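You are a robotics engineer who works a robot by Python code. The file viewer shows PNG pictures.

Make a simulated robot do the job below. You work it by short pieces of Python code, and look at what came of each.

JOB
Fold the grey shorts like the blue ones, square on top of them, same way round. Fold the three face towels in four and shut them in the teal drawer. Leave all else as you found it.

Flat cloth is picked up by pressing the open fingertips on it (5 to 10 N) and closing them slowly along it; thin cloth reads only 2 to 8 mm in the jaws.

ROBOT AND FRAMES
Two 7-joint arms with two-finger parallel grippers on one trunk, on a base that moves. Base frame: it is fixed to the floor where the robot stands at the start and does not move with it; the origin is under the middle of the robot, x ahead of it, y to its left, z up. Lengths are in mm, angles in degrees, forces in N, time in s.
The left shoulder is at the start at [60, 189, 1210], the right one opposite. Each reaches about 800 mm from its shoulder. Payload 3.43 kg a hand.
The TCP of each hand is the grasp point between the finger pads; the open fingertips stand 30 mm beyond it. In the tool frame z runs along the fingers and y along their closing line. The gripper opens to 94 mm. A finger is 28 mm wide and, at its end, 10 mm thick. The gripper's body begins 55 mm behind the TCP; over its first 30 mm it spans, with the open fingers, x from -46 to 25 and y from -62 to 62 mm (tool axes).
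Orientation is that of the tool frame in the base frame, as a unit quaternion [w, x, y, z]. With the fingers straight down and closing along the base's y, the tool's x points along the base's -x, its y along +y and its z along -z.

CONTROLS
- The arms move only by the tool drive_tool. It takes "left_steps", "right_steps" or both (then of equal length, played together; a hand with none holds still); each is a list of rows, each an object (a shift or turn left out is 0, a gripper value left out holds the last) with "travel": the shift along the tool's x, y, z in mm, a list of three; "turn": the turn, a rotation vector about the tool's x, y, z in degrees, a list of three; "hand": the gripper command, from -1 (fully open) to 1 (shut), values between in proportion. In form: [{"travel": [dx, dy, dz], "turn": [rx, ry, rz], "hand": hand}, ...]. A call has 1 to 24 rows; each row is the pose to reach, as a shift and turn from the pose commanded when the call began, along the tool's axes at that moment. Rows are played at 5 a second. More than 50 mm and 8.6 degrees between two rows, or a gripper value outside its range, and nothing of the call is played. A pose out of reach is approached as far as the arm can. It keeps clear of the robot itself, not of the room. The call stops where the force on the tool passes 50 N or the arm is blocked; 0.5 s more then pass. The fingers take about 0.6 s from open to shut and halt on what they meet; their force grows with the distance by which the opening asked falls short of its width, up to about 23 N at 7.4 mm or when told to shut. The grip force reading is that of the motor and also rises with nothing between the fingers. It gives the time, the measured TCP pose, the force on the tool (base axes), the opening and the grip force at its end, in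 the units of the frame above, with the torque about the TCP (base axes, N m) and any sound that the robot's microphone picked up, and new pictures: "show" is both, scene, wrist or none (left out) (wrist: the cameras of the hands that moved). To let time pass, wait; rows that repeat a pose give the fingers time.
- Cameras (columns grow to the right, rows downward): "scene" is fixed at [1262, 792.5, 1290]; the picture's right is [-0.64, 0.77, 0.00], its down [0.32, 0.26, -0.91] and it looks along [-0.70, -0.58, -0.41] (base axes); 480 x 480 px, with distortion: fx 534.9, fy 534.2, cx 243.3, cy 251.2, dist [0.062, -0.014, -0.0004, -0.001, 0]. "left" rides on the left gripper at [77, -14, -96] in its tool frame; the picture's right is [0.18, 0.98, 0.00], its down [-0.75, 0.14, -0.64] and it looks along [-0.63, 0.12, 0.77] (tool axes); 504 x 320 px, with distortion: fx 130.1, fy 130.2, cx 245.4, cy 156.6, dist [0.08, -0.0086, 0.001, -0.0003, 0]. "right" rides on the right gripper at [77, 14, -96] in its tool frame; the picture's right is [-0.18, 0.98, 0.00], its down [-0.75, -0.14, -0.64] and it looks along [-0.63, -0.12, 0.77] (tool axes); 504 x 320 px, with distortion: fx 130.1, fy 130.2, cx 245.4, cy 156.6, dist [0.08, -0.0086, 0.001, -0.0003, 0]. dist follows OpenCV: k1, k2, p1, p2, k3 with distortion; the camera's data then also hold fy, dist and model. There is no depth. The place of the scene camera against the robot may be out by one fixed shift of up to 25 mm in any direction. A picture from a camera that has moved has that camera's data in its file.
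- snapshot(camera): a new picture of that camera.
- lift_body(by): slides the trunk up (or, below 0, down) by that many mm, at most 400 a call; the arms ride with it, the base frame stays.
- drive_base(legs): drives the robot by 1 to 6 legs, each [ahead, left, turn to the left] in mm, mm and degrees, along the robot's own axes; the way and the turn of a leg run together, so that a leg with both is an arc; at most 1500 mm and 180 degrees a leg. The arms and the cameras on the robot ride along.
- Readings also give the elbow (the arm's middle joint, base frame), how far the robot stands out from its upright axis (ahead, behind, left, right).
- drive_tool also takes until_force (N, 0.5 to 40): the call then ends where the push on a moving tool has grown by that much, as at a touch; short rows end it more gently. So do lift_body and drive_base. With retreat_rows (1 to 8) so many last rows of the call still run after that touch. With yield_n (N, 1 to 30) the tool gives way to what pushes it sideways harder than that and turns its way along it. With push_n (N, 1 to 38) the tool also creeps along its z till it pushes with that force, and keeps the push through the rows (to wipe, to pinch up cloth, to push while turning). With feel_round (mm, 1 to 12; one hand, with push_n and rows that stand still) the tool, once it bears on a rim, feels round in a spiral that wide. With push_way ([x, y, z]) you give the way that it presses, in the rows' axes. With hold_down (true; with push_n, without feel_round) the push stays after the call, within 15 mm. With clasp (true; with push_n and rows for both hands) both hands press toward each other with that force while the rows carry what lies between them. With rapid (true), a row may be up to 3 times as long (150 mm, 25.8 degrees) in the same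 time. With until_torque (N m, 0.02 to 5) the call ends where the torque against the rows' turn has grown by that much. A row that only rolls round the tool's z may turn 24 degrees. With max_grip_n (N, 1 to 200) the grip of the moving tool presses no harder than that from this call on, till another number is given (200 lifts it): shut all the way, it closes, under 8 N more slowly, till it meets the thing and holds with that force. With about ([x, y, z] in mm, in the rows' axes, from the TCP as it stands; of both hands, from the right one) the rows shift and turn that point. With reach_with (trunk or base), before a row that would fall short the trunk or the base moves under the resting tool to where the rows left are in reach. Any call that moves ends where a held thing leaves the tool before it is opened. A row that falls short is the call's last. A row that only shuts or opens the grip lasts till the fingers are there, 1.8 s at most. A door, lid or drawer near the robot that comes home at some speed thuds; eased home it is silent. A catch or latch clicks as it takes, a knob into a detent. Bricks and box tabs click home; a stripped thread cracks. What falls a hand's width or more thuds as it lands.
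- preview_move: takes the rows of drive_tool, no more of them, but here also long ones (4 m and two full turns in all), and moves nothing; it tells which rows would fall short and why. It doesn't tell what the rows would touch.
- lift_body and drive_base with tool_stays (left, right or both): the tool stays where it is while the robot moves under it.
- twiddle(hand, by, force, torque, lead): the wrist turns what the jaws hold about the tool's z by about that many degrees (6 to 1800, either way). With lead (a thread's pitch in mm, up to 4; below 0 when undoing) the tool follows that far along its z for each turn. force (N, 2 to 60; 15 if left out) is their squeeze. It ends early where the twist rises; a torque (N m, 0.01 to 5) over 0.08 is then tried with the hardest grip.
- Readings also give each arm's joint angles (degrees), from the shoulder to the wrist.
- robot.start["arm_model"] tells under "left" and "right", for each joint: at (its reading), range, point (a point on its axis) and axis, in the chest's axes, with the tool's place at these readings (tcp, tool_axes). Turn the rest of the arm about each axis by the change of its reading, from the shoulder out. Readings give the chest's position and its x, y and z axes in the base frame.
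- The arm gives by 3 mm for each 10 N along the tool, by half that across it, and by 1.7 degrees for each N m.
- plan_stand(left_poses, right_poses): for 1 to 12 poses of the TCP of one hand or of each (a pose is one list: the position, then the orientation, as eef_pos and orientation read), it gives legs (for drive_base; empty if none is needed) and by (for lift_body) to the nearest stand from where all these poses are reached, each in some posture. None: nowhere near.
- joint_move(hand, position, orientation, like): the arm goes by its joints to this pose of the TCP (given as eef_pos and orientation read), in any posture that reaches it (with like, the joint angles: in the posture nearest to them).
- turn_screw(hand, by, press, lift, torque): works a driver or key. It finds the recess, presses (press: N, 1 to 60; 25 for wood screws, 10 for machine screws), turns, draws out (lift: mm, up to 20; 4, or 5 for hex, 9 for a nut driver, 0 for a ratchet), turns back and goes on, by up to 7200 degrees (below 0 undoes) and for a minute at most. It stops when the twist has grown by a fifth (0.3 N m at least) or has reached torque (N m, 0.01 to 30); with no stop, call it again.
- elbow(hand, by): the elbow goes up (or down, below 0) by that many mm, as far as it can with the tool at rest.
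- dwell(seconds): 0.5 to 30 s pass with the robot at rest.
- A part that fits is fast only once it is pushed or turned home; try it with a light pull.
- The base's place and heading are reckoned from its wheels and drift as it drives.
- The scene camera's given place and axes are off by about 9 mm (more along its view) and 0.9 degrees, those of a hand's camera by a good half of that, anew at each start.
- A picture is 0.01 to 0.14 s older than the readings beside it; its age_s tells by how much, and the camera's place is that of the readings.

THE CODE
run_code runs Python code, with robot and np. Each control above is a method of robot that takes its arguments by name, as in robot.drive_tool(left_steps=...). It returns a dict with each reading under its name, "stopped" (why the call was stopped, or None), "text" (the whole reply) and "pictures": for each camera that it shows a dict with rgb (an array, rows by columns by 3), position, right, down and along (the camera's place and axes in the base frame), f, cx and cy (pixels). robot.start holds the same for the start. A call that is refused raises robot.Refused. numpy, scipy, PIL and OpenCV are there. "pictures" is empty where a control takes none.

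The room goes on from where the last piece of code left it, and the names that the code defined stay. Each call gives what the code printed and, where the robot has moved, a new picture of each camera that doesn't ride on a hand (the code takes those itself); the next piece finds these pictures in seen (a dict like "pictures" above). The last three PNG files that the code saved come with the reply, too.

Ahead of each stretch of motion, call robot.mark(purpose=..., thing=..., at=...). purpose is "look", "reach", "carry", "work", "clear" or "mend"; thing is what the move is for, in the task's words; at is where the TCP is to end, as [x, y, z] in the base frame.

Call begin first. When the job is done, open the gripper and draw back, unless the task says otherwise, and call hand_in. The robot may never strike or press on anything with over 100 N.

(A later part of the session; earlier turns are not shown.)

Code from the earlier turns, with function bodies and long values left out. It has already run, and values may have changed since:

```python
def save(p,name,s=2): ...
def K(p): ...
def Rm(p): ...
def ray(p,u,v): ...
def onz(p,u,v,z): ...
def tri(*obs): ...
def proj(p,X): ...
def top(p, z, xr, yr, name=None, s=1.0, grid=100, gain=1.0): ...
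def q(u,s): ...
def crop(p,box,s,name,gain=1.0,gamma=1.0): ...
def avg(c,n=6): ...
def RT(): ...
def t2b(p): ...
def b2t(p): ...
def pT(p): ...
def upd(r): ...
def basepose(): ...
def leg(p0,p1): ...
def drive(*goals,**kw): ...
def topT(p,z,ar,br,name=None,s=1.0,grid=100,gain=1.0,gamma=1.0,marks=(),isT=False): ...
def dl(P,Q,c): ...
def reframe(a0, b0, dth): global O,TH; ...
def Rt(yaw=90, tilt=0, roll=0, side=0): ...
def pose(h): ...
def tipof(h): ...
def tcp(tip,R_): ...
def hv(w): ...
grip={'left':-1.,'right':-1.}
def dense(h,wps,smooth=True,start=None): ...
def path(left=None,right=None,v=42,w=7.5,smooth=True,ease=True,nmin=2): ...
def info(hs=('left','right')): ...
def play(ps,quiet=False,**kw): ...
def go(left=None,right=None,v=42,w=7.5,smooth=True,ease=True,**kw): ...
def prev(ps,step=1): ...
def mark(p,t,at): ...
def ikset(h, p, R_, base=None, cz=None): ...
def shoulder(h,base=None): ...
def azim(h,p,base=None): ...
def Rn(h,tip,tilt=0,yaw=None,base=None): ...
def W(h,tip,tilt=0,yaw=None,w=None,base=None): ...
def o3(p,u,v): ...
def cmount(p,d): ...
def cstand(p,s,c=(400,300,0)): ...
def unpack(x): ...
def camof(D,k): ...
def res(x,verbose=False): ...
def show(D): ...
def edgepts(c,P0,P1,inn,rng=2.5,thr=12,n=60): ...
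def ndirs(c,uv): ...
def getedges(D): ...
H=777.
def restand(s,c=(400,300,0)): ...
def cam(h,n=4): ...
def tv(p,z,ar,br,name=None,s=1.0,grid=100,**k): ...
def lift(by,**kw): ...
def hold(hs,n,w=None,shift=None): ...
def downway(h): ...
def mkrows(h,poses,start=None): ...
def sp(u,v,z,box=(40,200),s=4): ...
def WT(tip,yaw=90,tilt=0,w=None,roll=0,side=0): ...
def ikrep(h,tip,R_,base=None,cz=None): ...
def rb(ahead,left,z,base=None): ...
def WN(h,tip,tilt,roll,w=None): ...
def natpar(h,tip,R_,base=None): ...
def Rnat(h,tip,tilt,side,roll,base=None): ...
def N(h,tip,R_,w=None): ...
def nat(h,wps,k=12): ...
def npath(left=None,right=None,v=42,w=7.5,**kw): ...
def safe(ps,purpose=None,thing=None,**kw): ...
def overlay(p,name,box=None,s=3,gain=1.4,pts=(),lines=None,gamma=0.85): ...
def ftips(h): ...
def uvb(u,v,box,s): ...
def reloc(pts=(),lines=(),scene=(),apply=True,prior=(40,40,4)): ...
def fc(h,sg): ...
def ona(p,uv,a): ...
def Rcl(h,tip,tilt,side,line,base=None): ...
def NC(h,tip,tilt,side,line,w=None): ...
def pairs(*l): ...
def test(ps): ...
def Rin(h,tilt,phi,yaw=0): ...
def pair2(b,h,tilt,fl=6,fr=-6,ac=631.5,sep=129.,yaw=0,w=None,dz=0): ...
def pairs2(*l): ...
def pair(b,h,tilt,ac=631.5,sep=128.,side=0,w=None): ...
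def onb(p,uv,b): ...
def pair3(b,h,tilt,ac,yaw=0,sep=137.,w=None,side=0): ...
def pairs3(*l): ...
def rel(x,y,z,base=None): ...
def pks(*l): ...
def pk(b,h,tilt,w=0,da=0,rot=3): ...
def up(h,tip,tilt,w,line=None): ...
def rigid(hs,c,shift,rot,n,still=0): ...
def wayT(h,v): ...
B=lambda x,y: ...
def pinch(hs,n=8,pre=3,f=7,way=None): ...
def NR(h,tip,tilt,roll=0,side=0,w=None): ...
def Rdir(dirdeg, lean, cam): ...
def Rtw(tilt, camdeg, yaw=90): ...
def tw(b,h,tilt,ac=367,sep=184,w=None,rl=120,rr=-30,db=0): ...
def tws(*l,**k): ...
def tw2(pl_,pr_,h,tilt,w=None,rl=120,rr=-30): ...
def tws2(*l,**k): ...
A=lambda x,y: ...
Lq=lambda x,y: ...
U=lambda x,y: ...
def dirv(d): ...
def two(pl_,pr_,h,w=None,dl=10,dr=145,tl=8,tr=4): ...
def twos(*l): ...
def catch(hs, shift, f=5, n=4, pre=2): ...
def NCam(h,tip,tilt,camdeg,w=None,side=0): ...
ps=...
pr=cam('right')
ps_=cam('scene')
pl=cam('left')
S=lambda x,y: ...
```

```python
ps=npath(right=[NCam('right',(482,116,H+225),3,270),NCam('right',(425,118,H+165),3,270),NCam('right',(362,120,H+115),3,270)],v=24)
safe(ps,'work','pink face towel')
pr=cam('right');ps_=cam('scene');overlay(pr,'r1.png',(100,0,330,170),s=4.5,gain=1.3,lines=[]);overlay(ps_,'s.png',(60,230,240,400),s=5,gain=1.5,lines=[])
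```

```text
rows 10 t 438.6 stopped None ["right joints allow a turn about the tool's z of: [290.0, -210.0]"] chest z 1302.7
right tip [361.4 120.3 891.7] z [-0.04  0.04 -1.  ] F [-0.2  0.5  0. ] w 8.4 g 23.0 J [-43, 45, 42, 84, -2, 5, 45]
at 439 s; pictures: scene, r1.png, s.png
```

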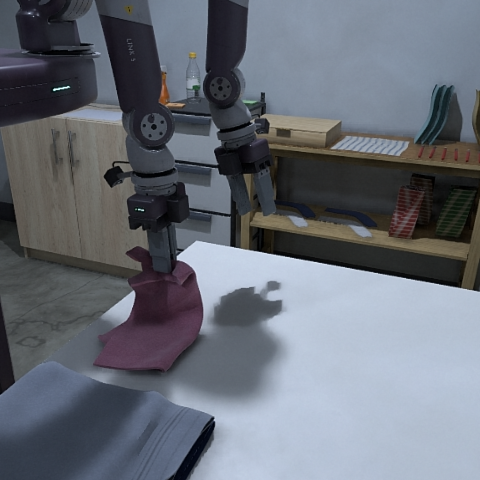

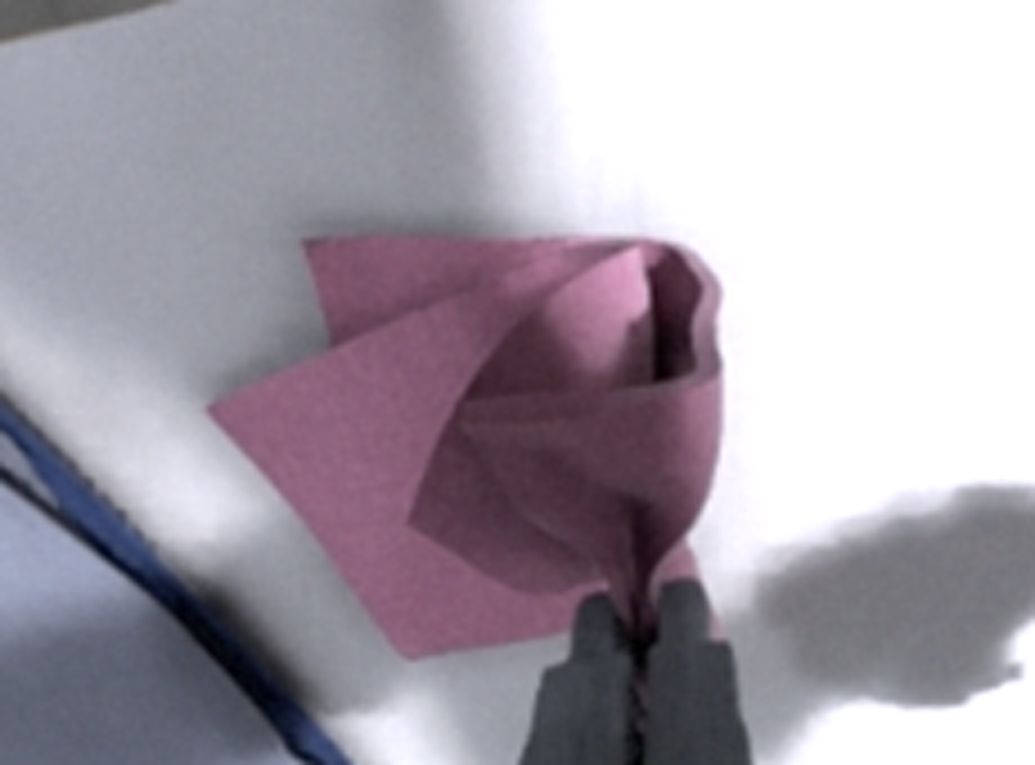

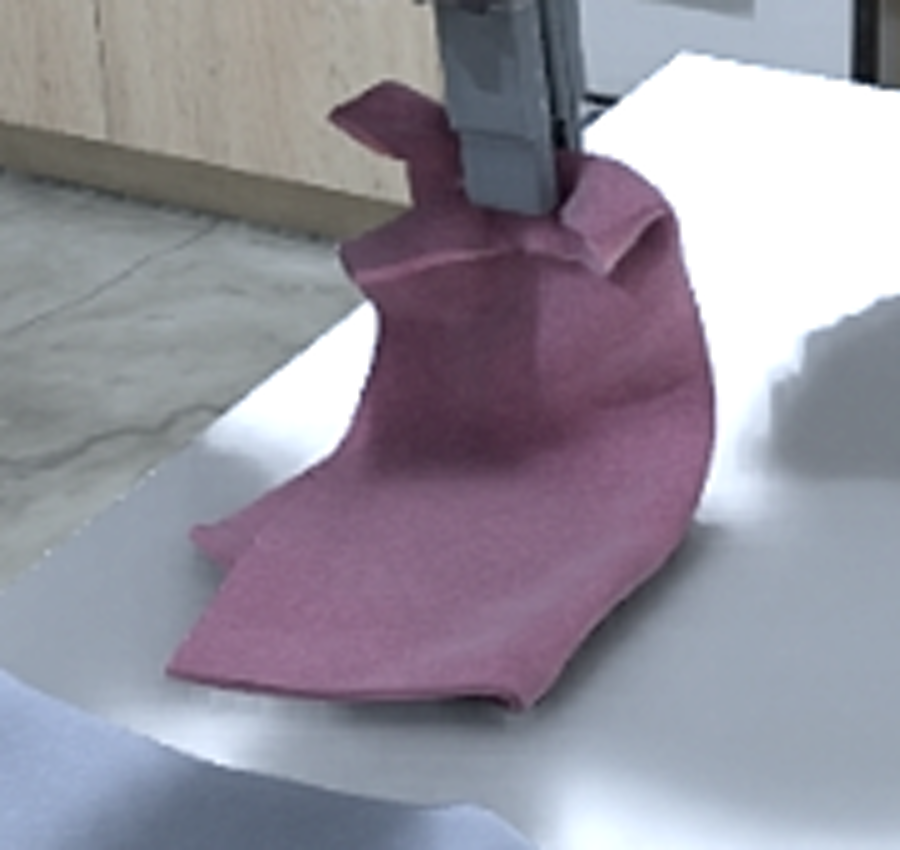

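```python
Uq=lambda x,y:uvb(x,y,(100,0,330,170),4.5)
print(onz(pr,*Uq(305,241),H+2),onz(pr,*Uq(207,409),H+2),onz(pr,*Uq(412,659),H+4))
L=[NR('left',(120,200,H+150),16,120,0,46),NR('left',(90,200,H+150),16,115,0,46),NR('left',(80,200,H+150),16,115,0,46),NR('left',(80,200,H+150),16,115,0,46)]
R=[NCam('right',(305,125,H+60),4,270),NCam('right',(272,128,H+32),6,270),NCam('right',(250,128,H+36),8,270,50),NCam('right',(300,120,H+110),4,270,46)]
ps=npath(L,R,v=24);print(test(ps))
safe(ps,'mend','pink face towel')
pr=cam('right');ps_=cam('scene');overlay(pr,'r1.png',(100,0,400,200),s=3.5,gain=1.3,lines=[]);overlay(ps_,'s.png',(60,230,240,400),s=5,gain=1.5,lines=[]);tv(ps_,H+6,(180,560),(0,260),'s1.png',s=2.7,grid=50,gain=1.3)
```

```text
[445.98970393  40.12387074 779.        ] [504.94445328  75.95803593 779.        ] [486.91734403 189.32272179 781.        ]
every row is in reach
rows 11 t 441.8 stopped None ["left joints allow a turn about the tool's z of: [50.0, -280.0]", "right joints allow a turn about the tool's z of: [120.0, -220.0]"] chest z 1303.0
left tip [ 80.7 200.8 926.8] z [-0.11  0.25 -0.96] F [ 0.3 -0.2  0.7] w 47.6 g 0.1 J [23, 43, 33, 103, 0, -15, -115]
right tip [300.8 120.1 887.3] z [-0.05  0.04 -1.  ] F [-0.4 -0.2  0.4] w 46.5 g 0.1 J [-49, 51, 37, 77, 1, 11, 48]
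at 442 s; pictures: scene, r1.png, s.png, s1.png
```

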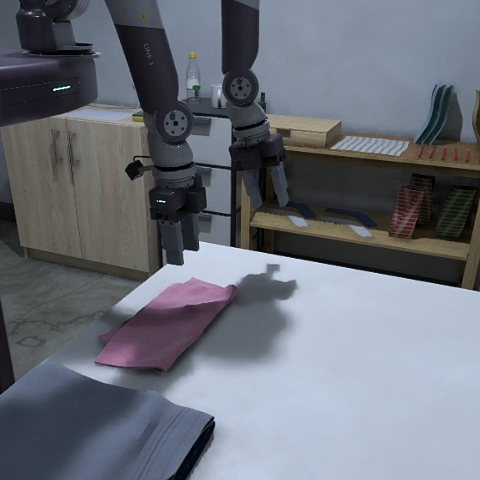

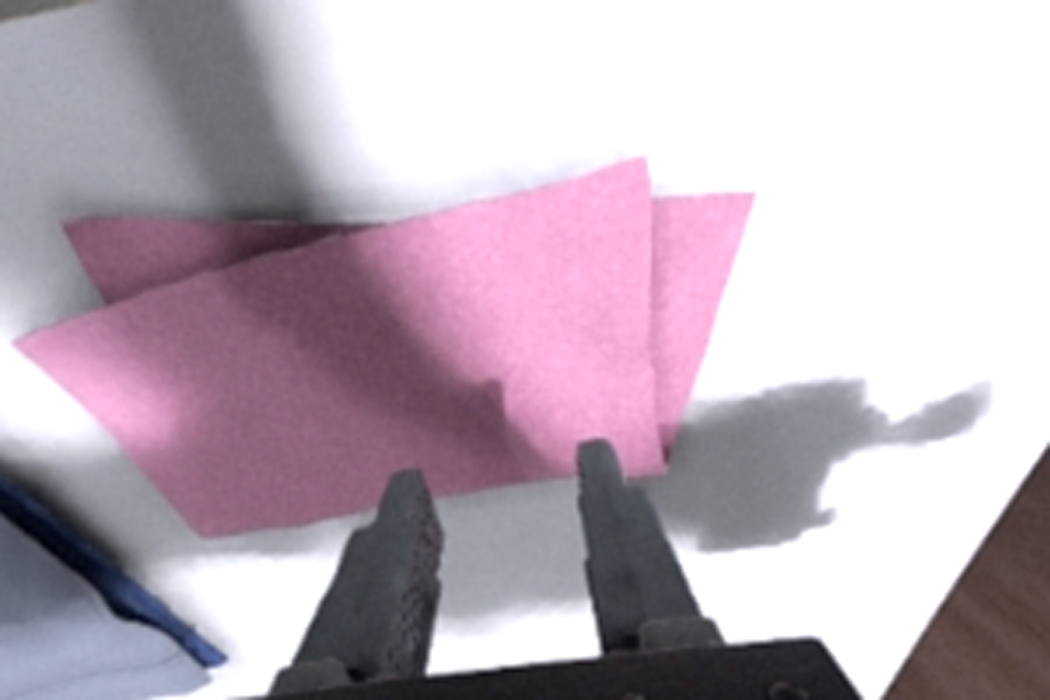

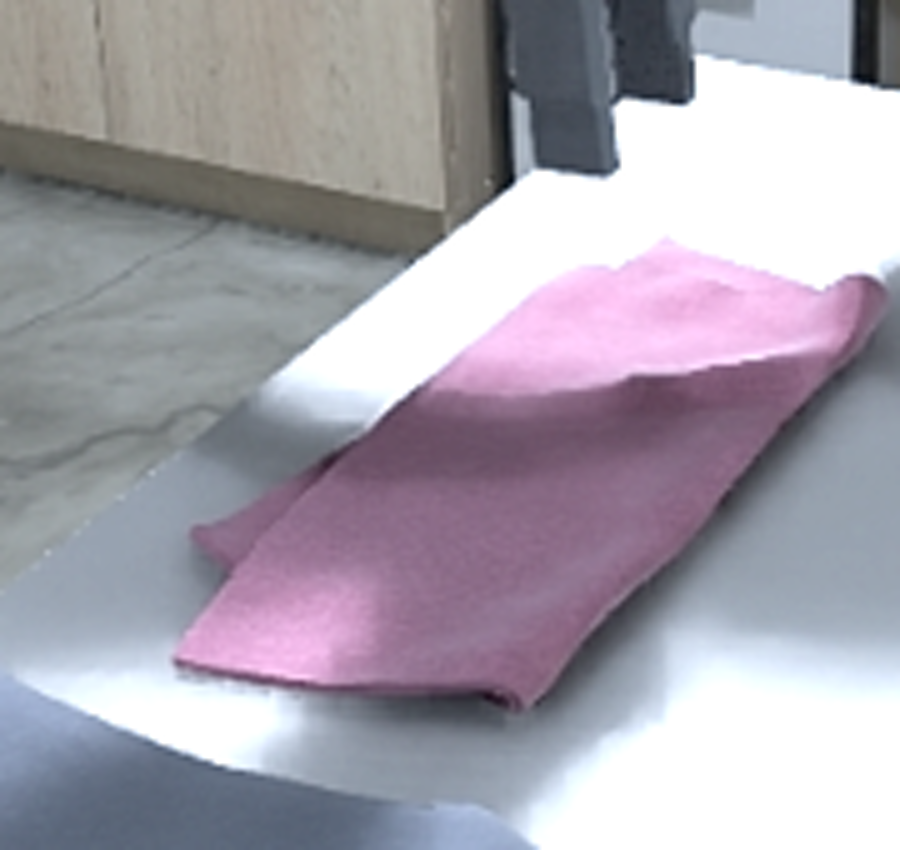

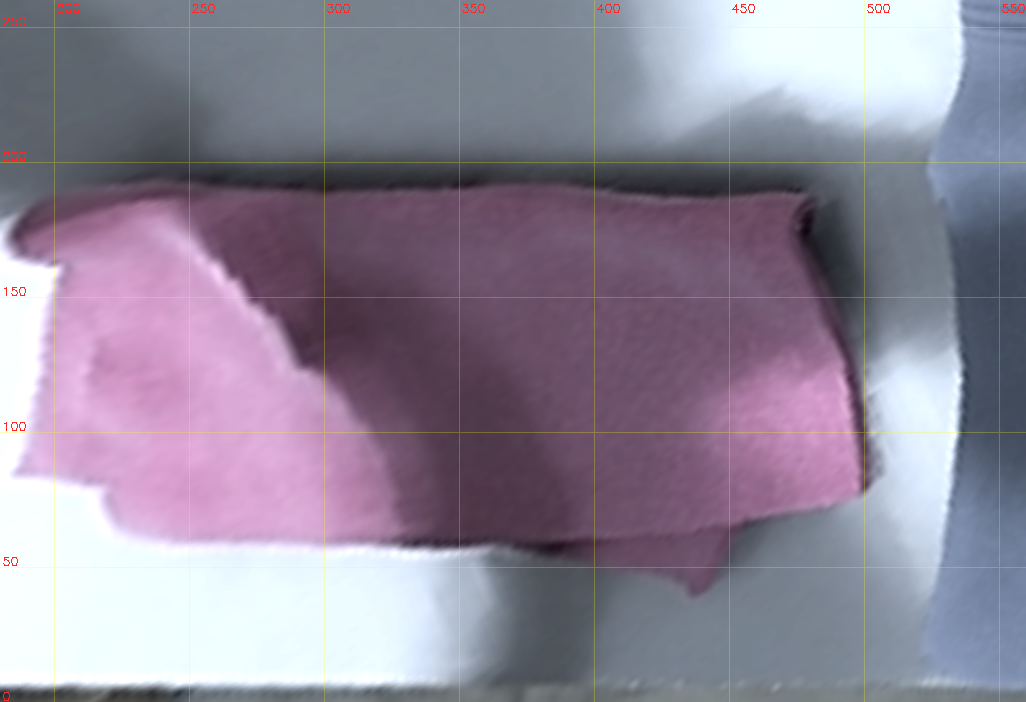

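```python
Uq=lambda x,y:uvb(x,y,(100,0,400,200),3.5)
TL=onz(pr,*Uq(645,157),H+5);TR=onz(pr,*Uq(13,343),H+3);print(TL,TR,onz(pr,*Uq(753,193),H+2),onz(pr,*Uq(65,224),H+2),onz(pr,*Uq(665,472),H+8))
S_=(345,-375,90)
for h,tip,R_ in (('left',(266,-8,H+10),Rt(90,50,90)),('left',(266,-8,H+10),Rt(80,55,90)),('right',(450,-8,H+10),Rt(90,50,-90)),('left',(80,-8,H+10),Rt(95,50,90)),('right',(195,220,H+118),Rt(122,30,0)),('left',(195,-15,H+118),Rt(82,5,25))):
    print(h,tip,ikrep(h,np.array(tip,float),R_,S_))
mark('reach','pink face towel',(225,-50,917))
drive(S_)
pl=cam('left');pr=cam('right');ps_=cam('scene')
overlay(pl,'l.png',s=2,gain=1.1,pts=[TL,TR]);overlay(pr,'r.png',s=2,gain=1.1,pts=[TL,TR]);overlay(ps_,'s.png',(40,120,300,400),s=3.5,gain=1.2,pts=ftips('left')+ftips('right'));info()
```

```text
[227.97578276  58.19238492 782.        ] [501.30924111  74.66627004 780.        ] [184.05992983  78.2065699  779.        ] [448.5482594   41.07451145 779.        ] [212.98328367 199.30899115 785.        ]
left (266, -8, 787.0) j1 -41 j2 66..118 j5 -36..-31 j6 -79..-58 j7 67..82
left (266, -8, 787.0) j1 -33 j2 72..124 j5 -20..-19 j6 -92..-69 j7 76..84
right (450, -8, 787.0) j1 -33 j2 66..120 j5 25..29 j6 -84..-61 j7 -82..-70
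left (80, -8, 787.0) j1 25 j2 66..122 j5 15..17 j6 -89..-64 j7 96..103
right (195, 220, 895.0) j1 -32 j2 76..99 j5 -2..-1 j6 8..18 j7 1..2
left (195, -15, 895.0) j1 -7 j2 12..78 j5 -14..4 j6 -17..11 j7 22..39
legs [[-167.8   77.    -0.3]] stopped None base [ 340.4 -375.7   90.1]
left tip [  4.5  30.6 927.3] z [-0.11  0.25 -0.96] F [0.5 0.1 0.7] w 47.6 g 0.1 J [23, 43, 33, 103, 0, -15, -115]
right tip [224.2 -50.  887.1] z [-0.05  0.04 -1.  ] F [-0.6  0.6  0.1] w 46.5 g 0.1 J [-49, 51, 37, 77, 1, 12, 48]
at 444 s; pictures: scene, l.png, r.png, s.png
```

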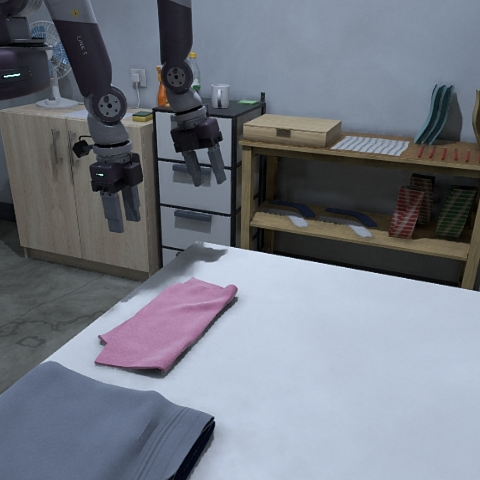

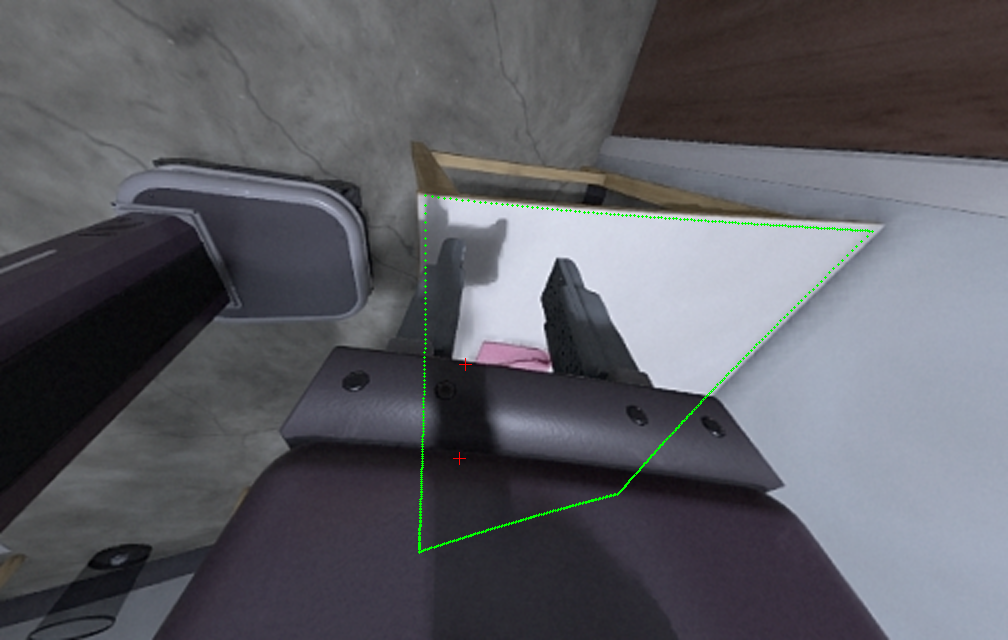

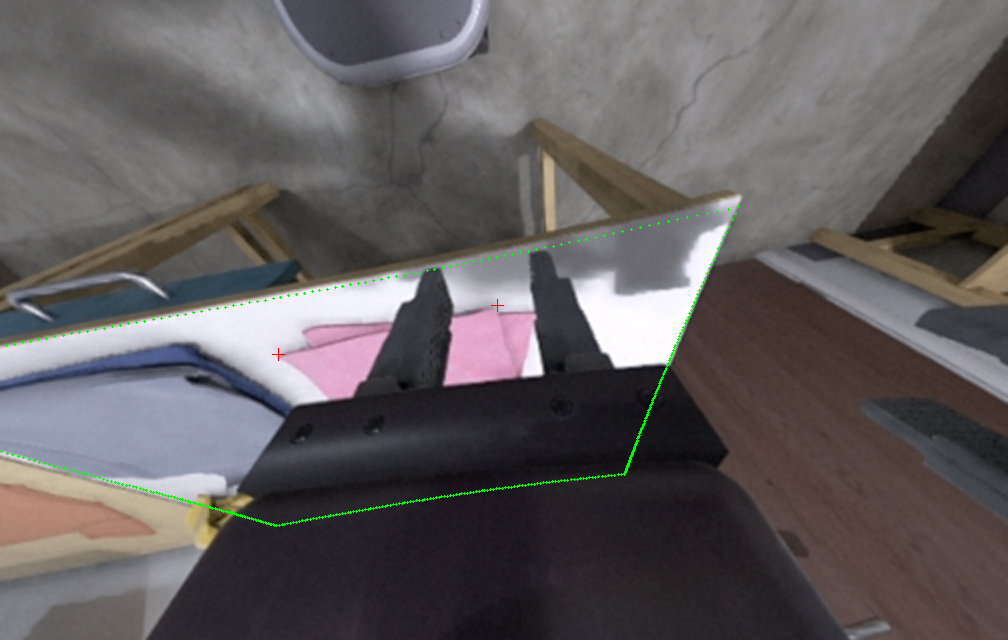

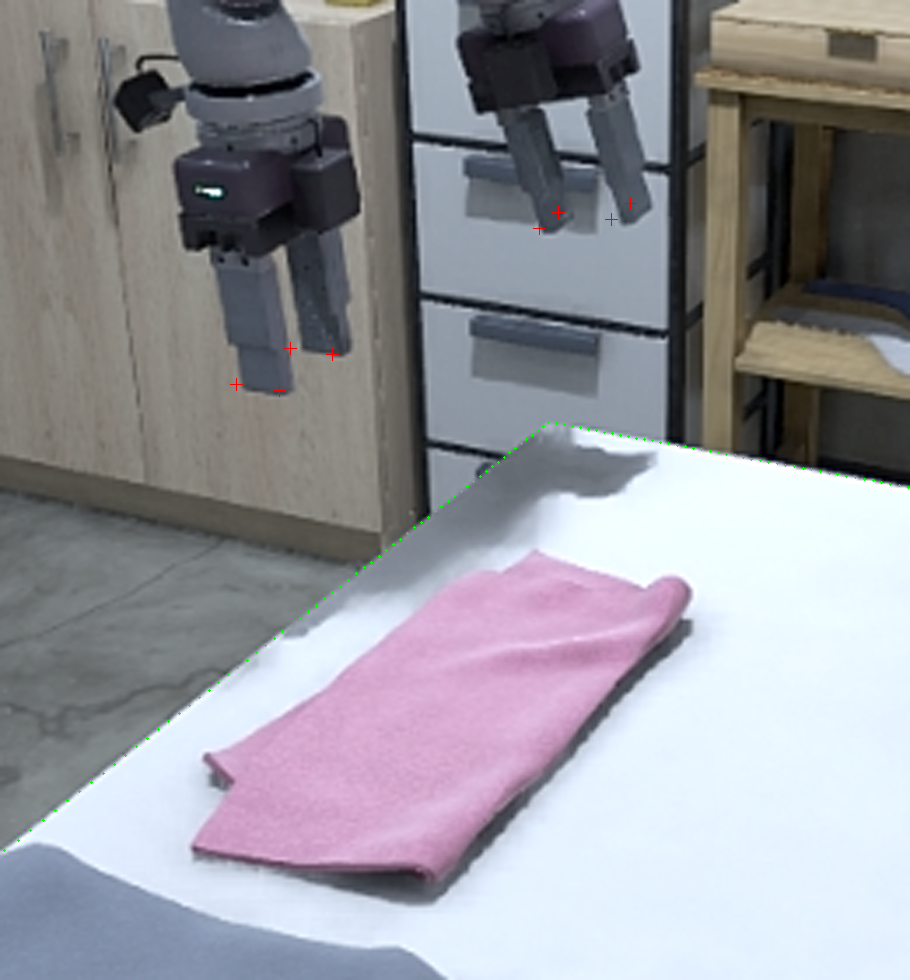

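```python
restand([0,5,0]);print(basepose())
def atcorner(h,C,dd,w,z,tilt,cam_,gap=5):
    c=np.array([C[0],C[1],0])+dirv(dd)*(w/2-gap); return NCam(h,(c[0],c[1],z),tilt,dd+90*cam_,w)
L=[NCam('left',(130,50,H+110),10,150,42),atcorner('left',TL,50,42,H+50,6,1),atcorner('left',TL,50,42,H+24,6,1)]
R=[NCam('right',(380,30,H+100),6,255,42),atcorner('right',TR,138,42,H+48,8,1),atcorner('right',TR,138,42,H+15,8,1)]
ps=npath(L,R,v=36,w=8)
safe(ps,'mend','pink face towel')
pr=cam('right');pl=cam('left');overlay(pr,'r1.png',(170,50,330,180),s=6,gain=1.4,lines=[],pts=[p-[0,0,p[2]-H-1] for p in ftips('right')]);overlay(pl,'l.png',(170,50,330,180),s=6,gain=1.2,lines=[],pts=[p-[0,0,p[2]-H-12] for p in ftips('left')])
```

```text
[ 340.40101742 -370.71780962   90.05838442]
rows 11 t 447.4 stopped None ["left joints allow a turn about the tool's z of: [210.0, -360.0]", "right joints allow a turn about the tool's z of: [280.0, -360.0]"] chest z 1299.3
left tip [238.2  71.1 801.1] z [ 0.02  0.1  -0.99] F [0.2 0.2 0.8] w 41.6 g 0.1 J [-12, 66, 34, 71, -2, 2, -116]
right tip [490.   85.7 791.5] z [-0.02  0.14 -0.99] F [-0.7 -0.2 -0.1] w 43.5 g 0.1 J [-6, 66, 41, 64, 9, 1, 40]
at 447 s; pictures: scene, r1.png, l.png
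```

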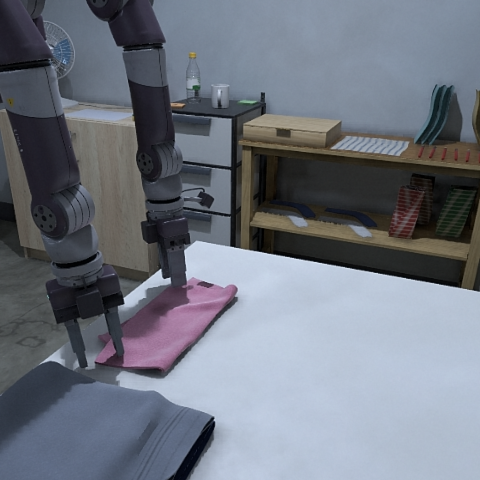

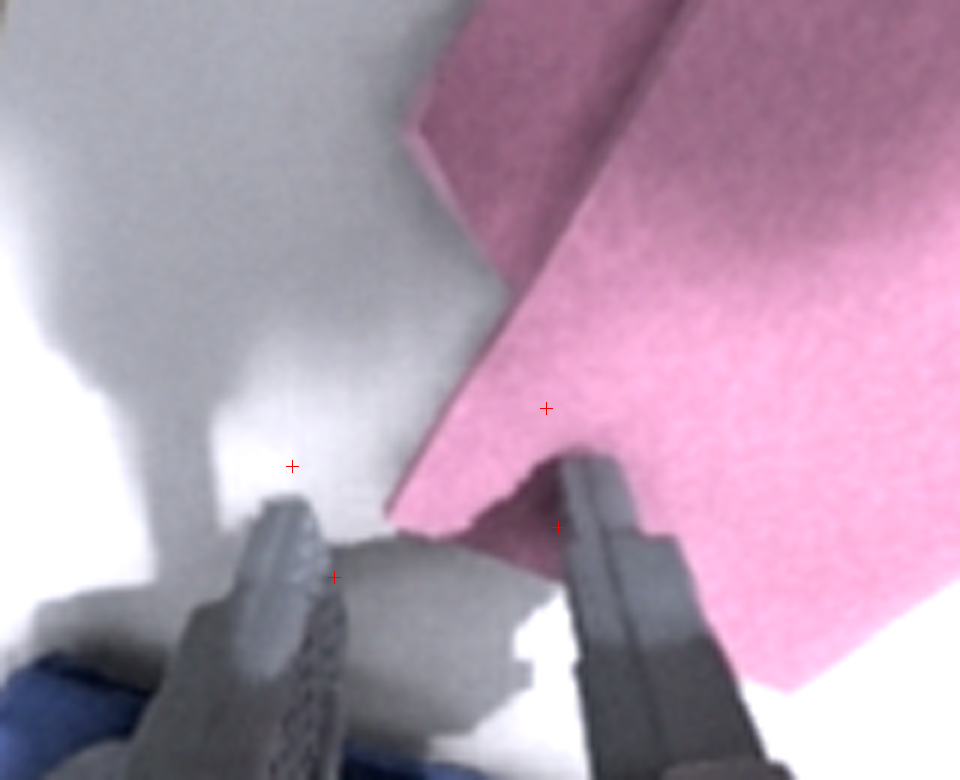

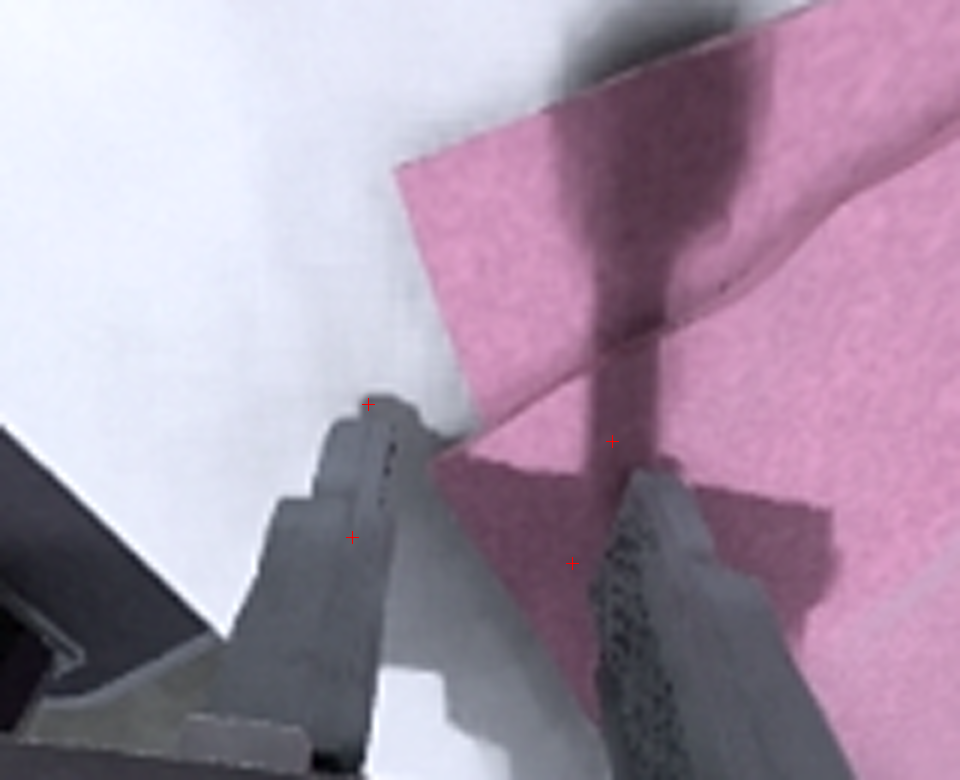

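```python
mark('mend','pink face towel',(487,88,H+34))
catch(('left','right'),{'left':dirv(50)*3+[0,0,-10],'right':dirv(138)*4+[0,0,-9]},f=4,pre=3)
pr=cam('right');pl=cam('left');overlay(pr,'r1.png',(170,50,330,180),s=6,gain=1.4,lines=[]);overlay(pl,'l.png',(170,50,330,180),s=6,gain=1.2,lines=[])
```

```text
rows 8 t 451.3 stopped None ["left joints allow a turn about the tool's z of: [210.0, -360.0]", "right joints allow a turn about the tool's z of: [280.0, -360.0]"] chest z 1299.3
left tip [239.5  74.3 788.4] z [ 0.02  0.1  -0.99] F [ 2.2 -0.   3.7] w 2.5 g 22.9 J [-13, 70, 33, 69, -1, 2, -116]
right tip [484.9  88.4 783.3] z [-0.02  0.14 -0.99] F [-1.1  0.   5.4] w 3.0 g 23.5 J [-7, 70, 36, 66, 7, 0, 42]
at 451 s; pictures: scene, r1.png, l.png
```

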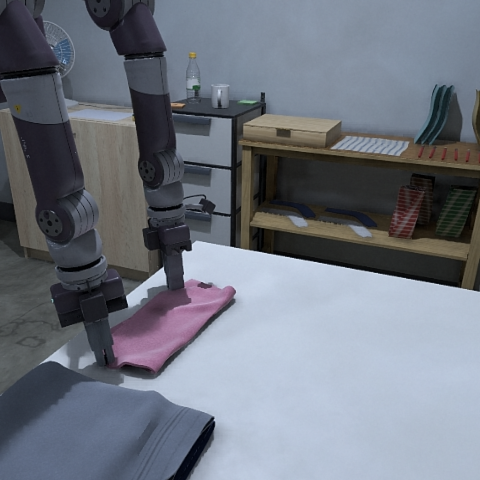

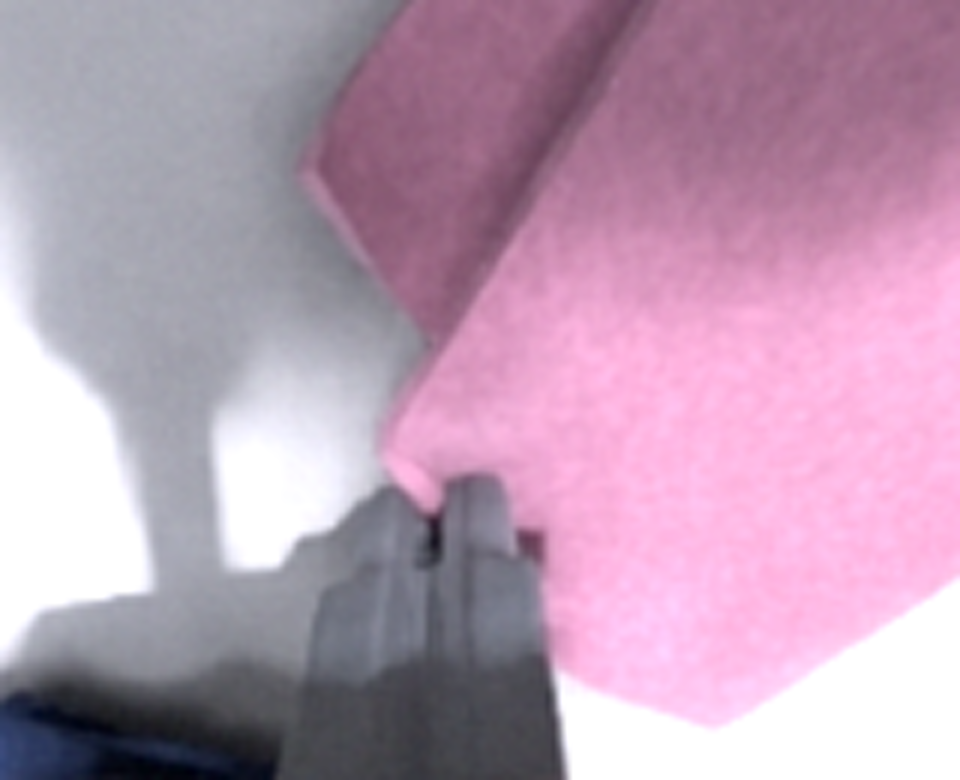

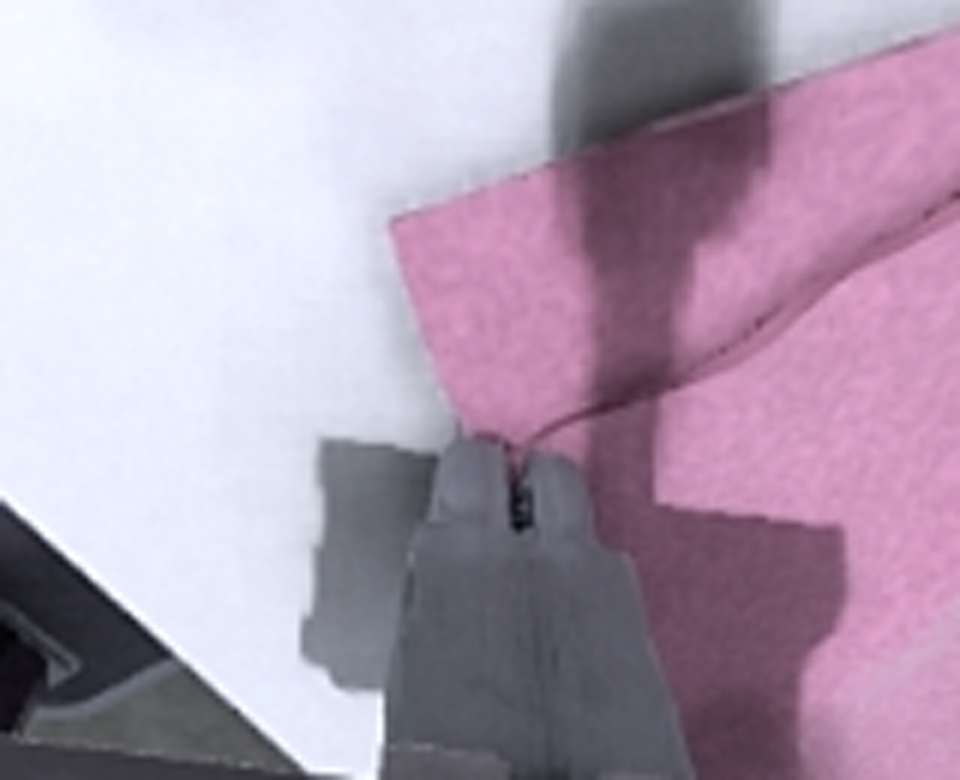

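```python
def pair(c,ang,h,tl,tr,sep=243,w=None,camL=None,camR=None):
    d=dirv(ang)*sep/2; l=np.array([c[0],c[1],H+h+6])-d; r=np.array([c[0],c[1],H+h])+d
    return NCam('left',l,tl,ang+138 if camL is None else camL,w),NCam('right',r,tr,ang+226 if camR is None else camR,w)
def prs(*l):
    x=[pair(*a) for a in l]; return [a[0] for a in x],[a[1] for a in x]
def clear(ps): return min(np.linalg.norm(a[0]-a[1].apply([0,0,k])-b[0]+b[1].apply([0,0,m])) for a,b in zip(ps['left'],ps['right']) for k in(0,80,205) for m in(0,80,205))
ps=npath(*prs(((362,95),8,75,10,12),((365,115),35,175,20,22),((372,110),70,255,30,30),((378,104),90,272,30,30)),v=30,w=8)
print(len(ps['left']),clear(ps),test(ps))
safe(ps,'work','pink face towel')
robot.dwell(seconds=0.5)
pr=cam('right');pl=cam('left');ps_=cam('scene');overlay(ps_,'s.png',(20,60,320,400),s=3,gain=1.3,lines=[])
```

```text
16 211.75399752542927 every row is in reach
rows 16 t 453.9 stopped stopped in row 11 (left hand): the held thing left the tool; the commanded pose is now the measured one ["left joints allow a turn about the tool's z of: [110.0, -220.0]", "right joints allow a turn about the tool's z of: [330.0, -330.0]", 'stopped in row 11 (left hand): the held thing left the tool; the commanded pose is now the measured one'] chest z 1299.1
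left tip [ 300.    16.5 1010. ] z [ 0.19  0.41 -0.89] F [-0.2  0.4  0.2] w 0.0 g 17.6 J [-24, 26, 33, 122, 0, -29, -55]
right tip [ 438.3  214.3 1002.7] z [-0.08  0.46 -0.88] F [-1.6 -0.6  0. ] w 2.5 g 22.8 J [-10, 44, 24, 86, 3, -2, -5]
at 455 s; pictures: scene, s.png
```

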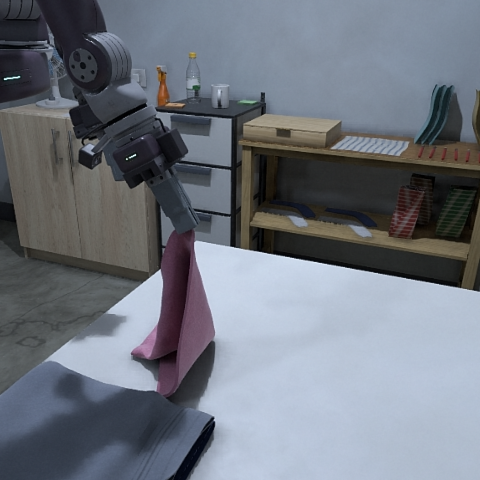

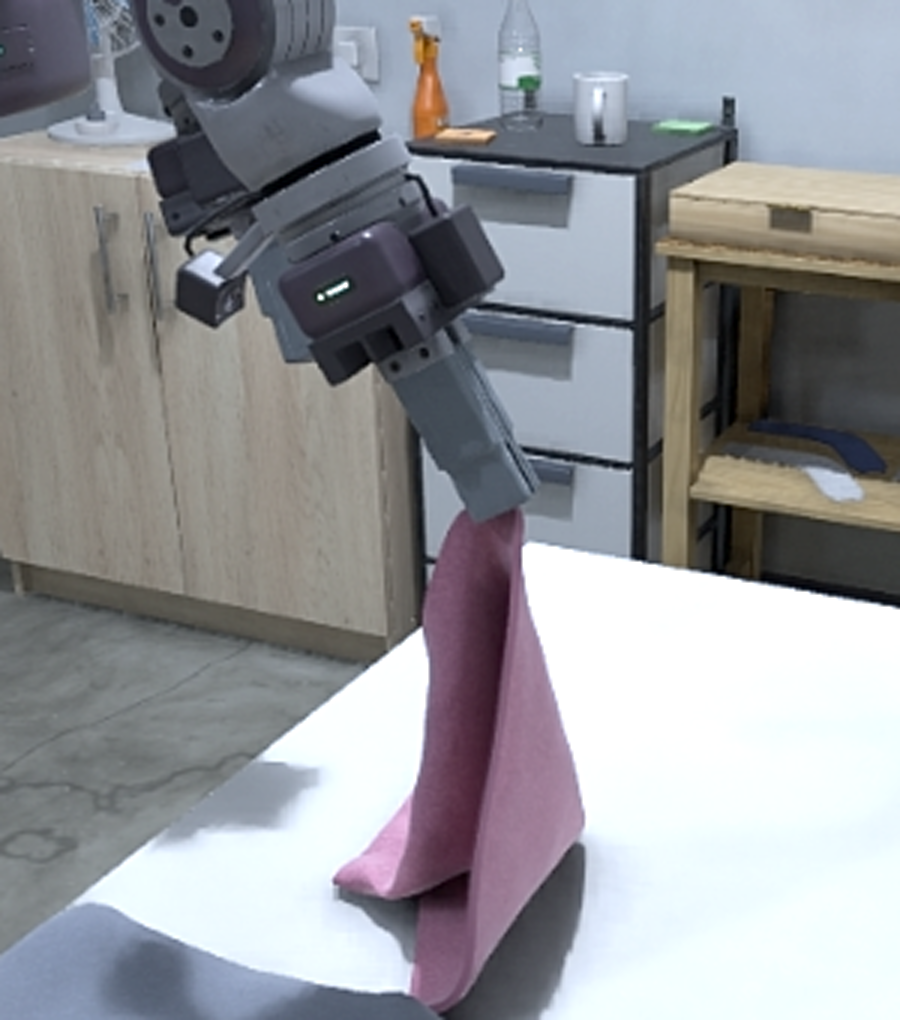

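```python
import inspect
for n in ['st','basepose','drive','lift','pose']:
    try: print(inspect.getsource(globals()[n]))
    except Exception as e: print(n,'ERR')
info(); print(basepose())
pS=cam('scene'); pL=cam('left'); pR=cam('right')
overlay(pS,'s.png',(0,120,330,480),3,1.2)
overlay(pL,'l.png',None,2,1.3); overlay(pR,'r.png',None,2,1.3)
```

```text
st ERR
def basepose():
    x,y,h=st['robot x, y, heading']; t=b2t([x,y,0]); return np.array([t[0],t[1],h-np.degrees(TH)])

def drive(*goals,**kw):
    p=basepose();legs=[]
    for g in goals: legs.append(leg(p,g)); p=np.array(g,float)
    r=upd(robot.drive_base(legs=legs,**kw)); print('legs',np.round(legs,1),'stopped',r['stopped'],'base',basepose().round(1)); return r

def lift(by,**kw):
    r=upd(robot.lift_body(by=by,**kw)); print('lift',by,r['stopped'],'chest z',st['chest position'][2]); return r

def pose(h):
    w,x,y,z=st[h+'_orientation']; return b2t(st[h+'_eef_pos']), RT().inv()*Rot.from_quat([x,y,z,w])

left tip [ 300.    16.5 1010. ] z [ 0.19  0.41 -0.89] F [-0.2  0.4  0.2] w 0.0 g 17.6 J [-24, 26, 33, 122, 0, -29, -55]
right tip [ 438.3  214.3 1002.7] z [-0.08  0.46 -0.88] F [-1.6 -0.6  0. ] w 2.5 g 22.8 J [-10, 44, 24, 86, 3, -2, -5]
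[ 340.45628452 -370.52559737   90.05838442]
at 455 s; pictures: s.png, l.png, r.png
```

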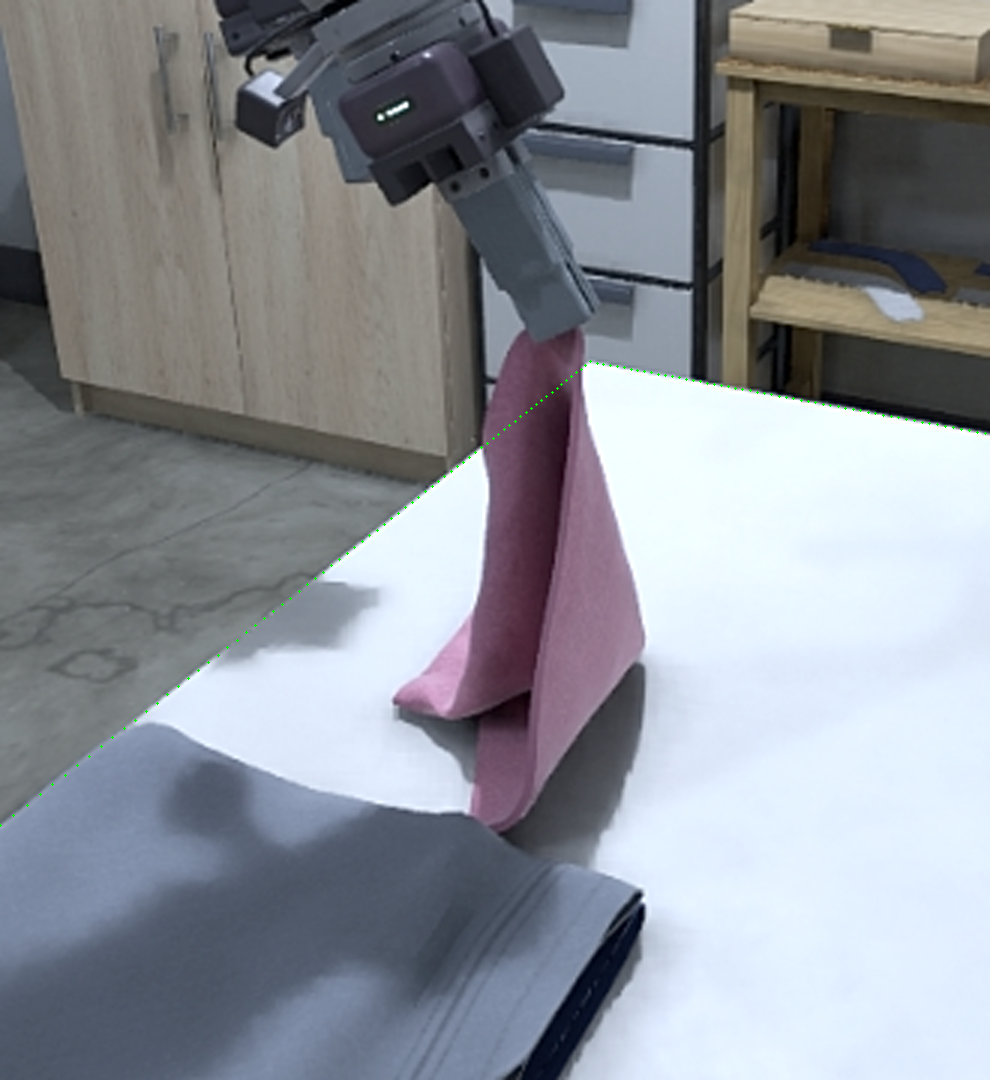

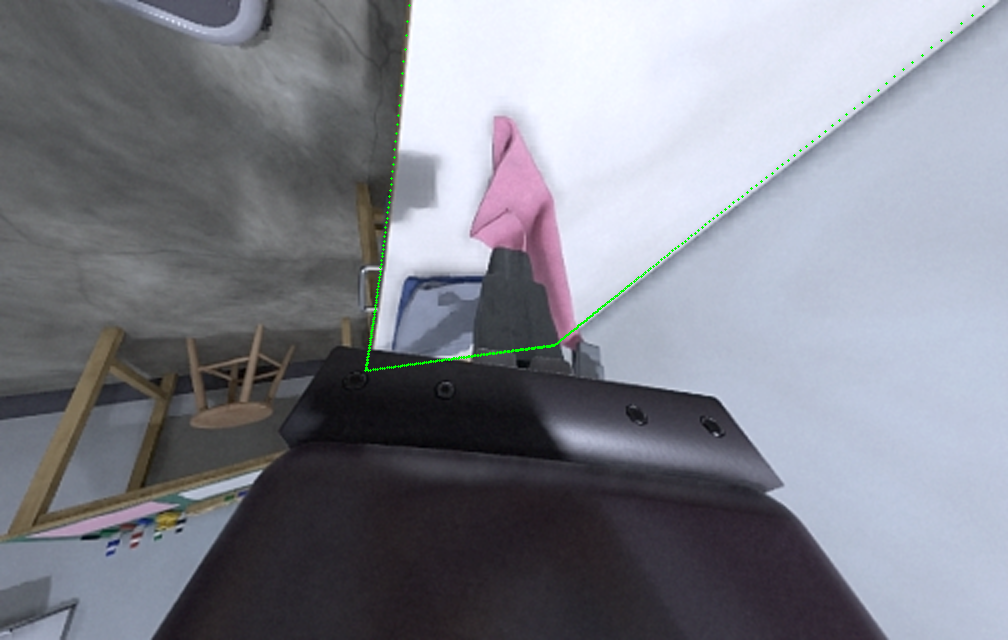

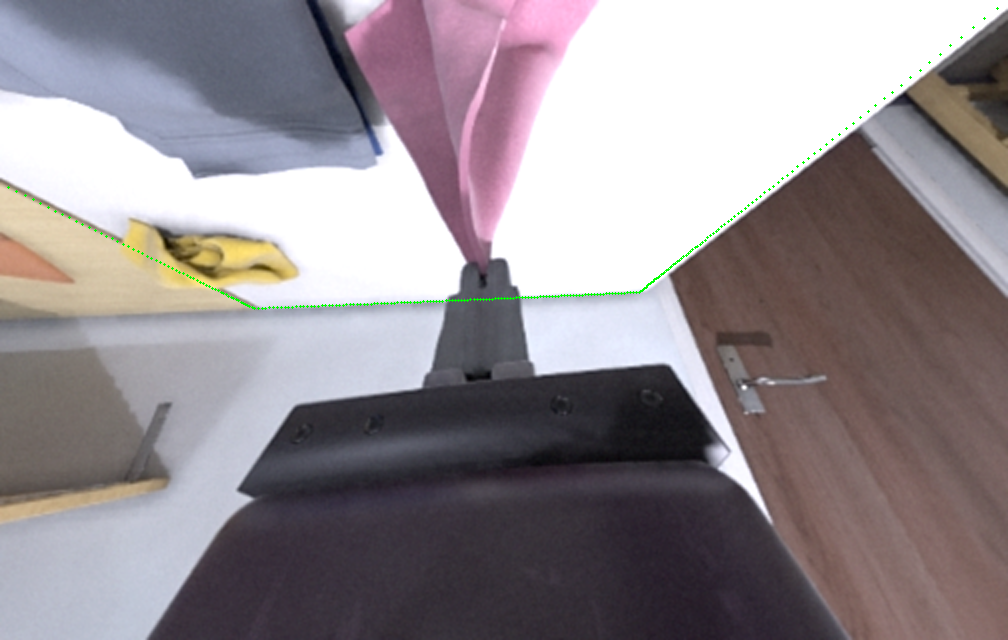

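```python
overlay(pS,'s.png',(115,215,235,405),6,1.2,lines=[])
overlay(pL,'l.png',(215,45,305,180),8,1.1,lines=[]); overlay(pR,'r.png',(160,0,310,150),6,1.2,lines=[])
```

```text
at 455 s; pictures: s.png, l.png, r.png
```

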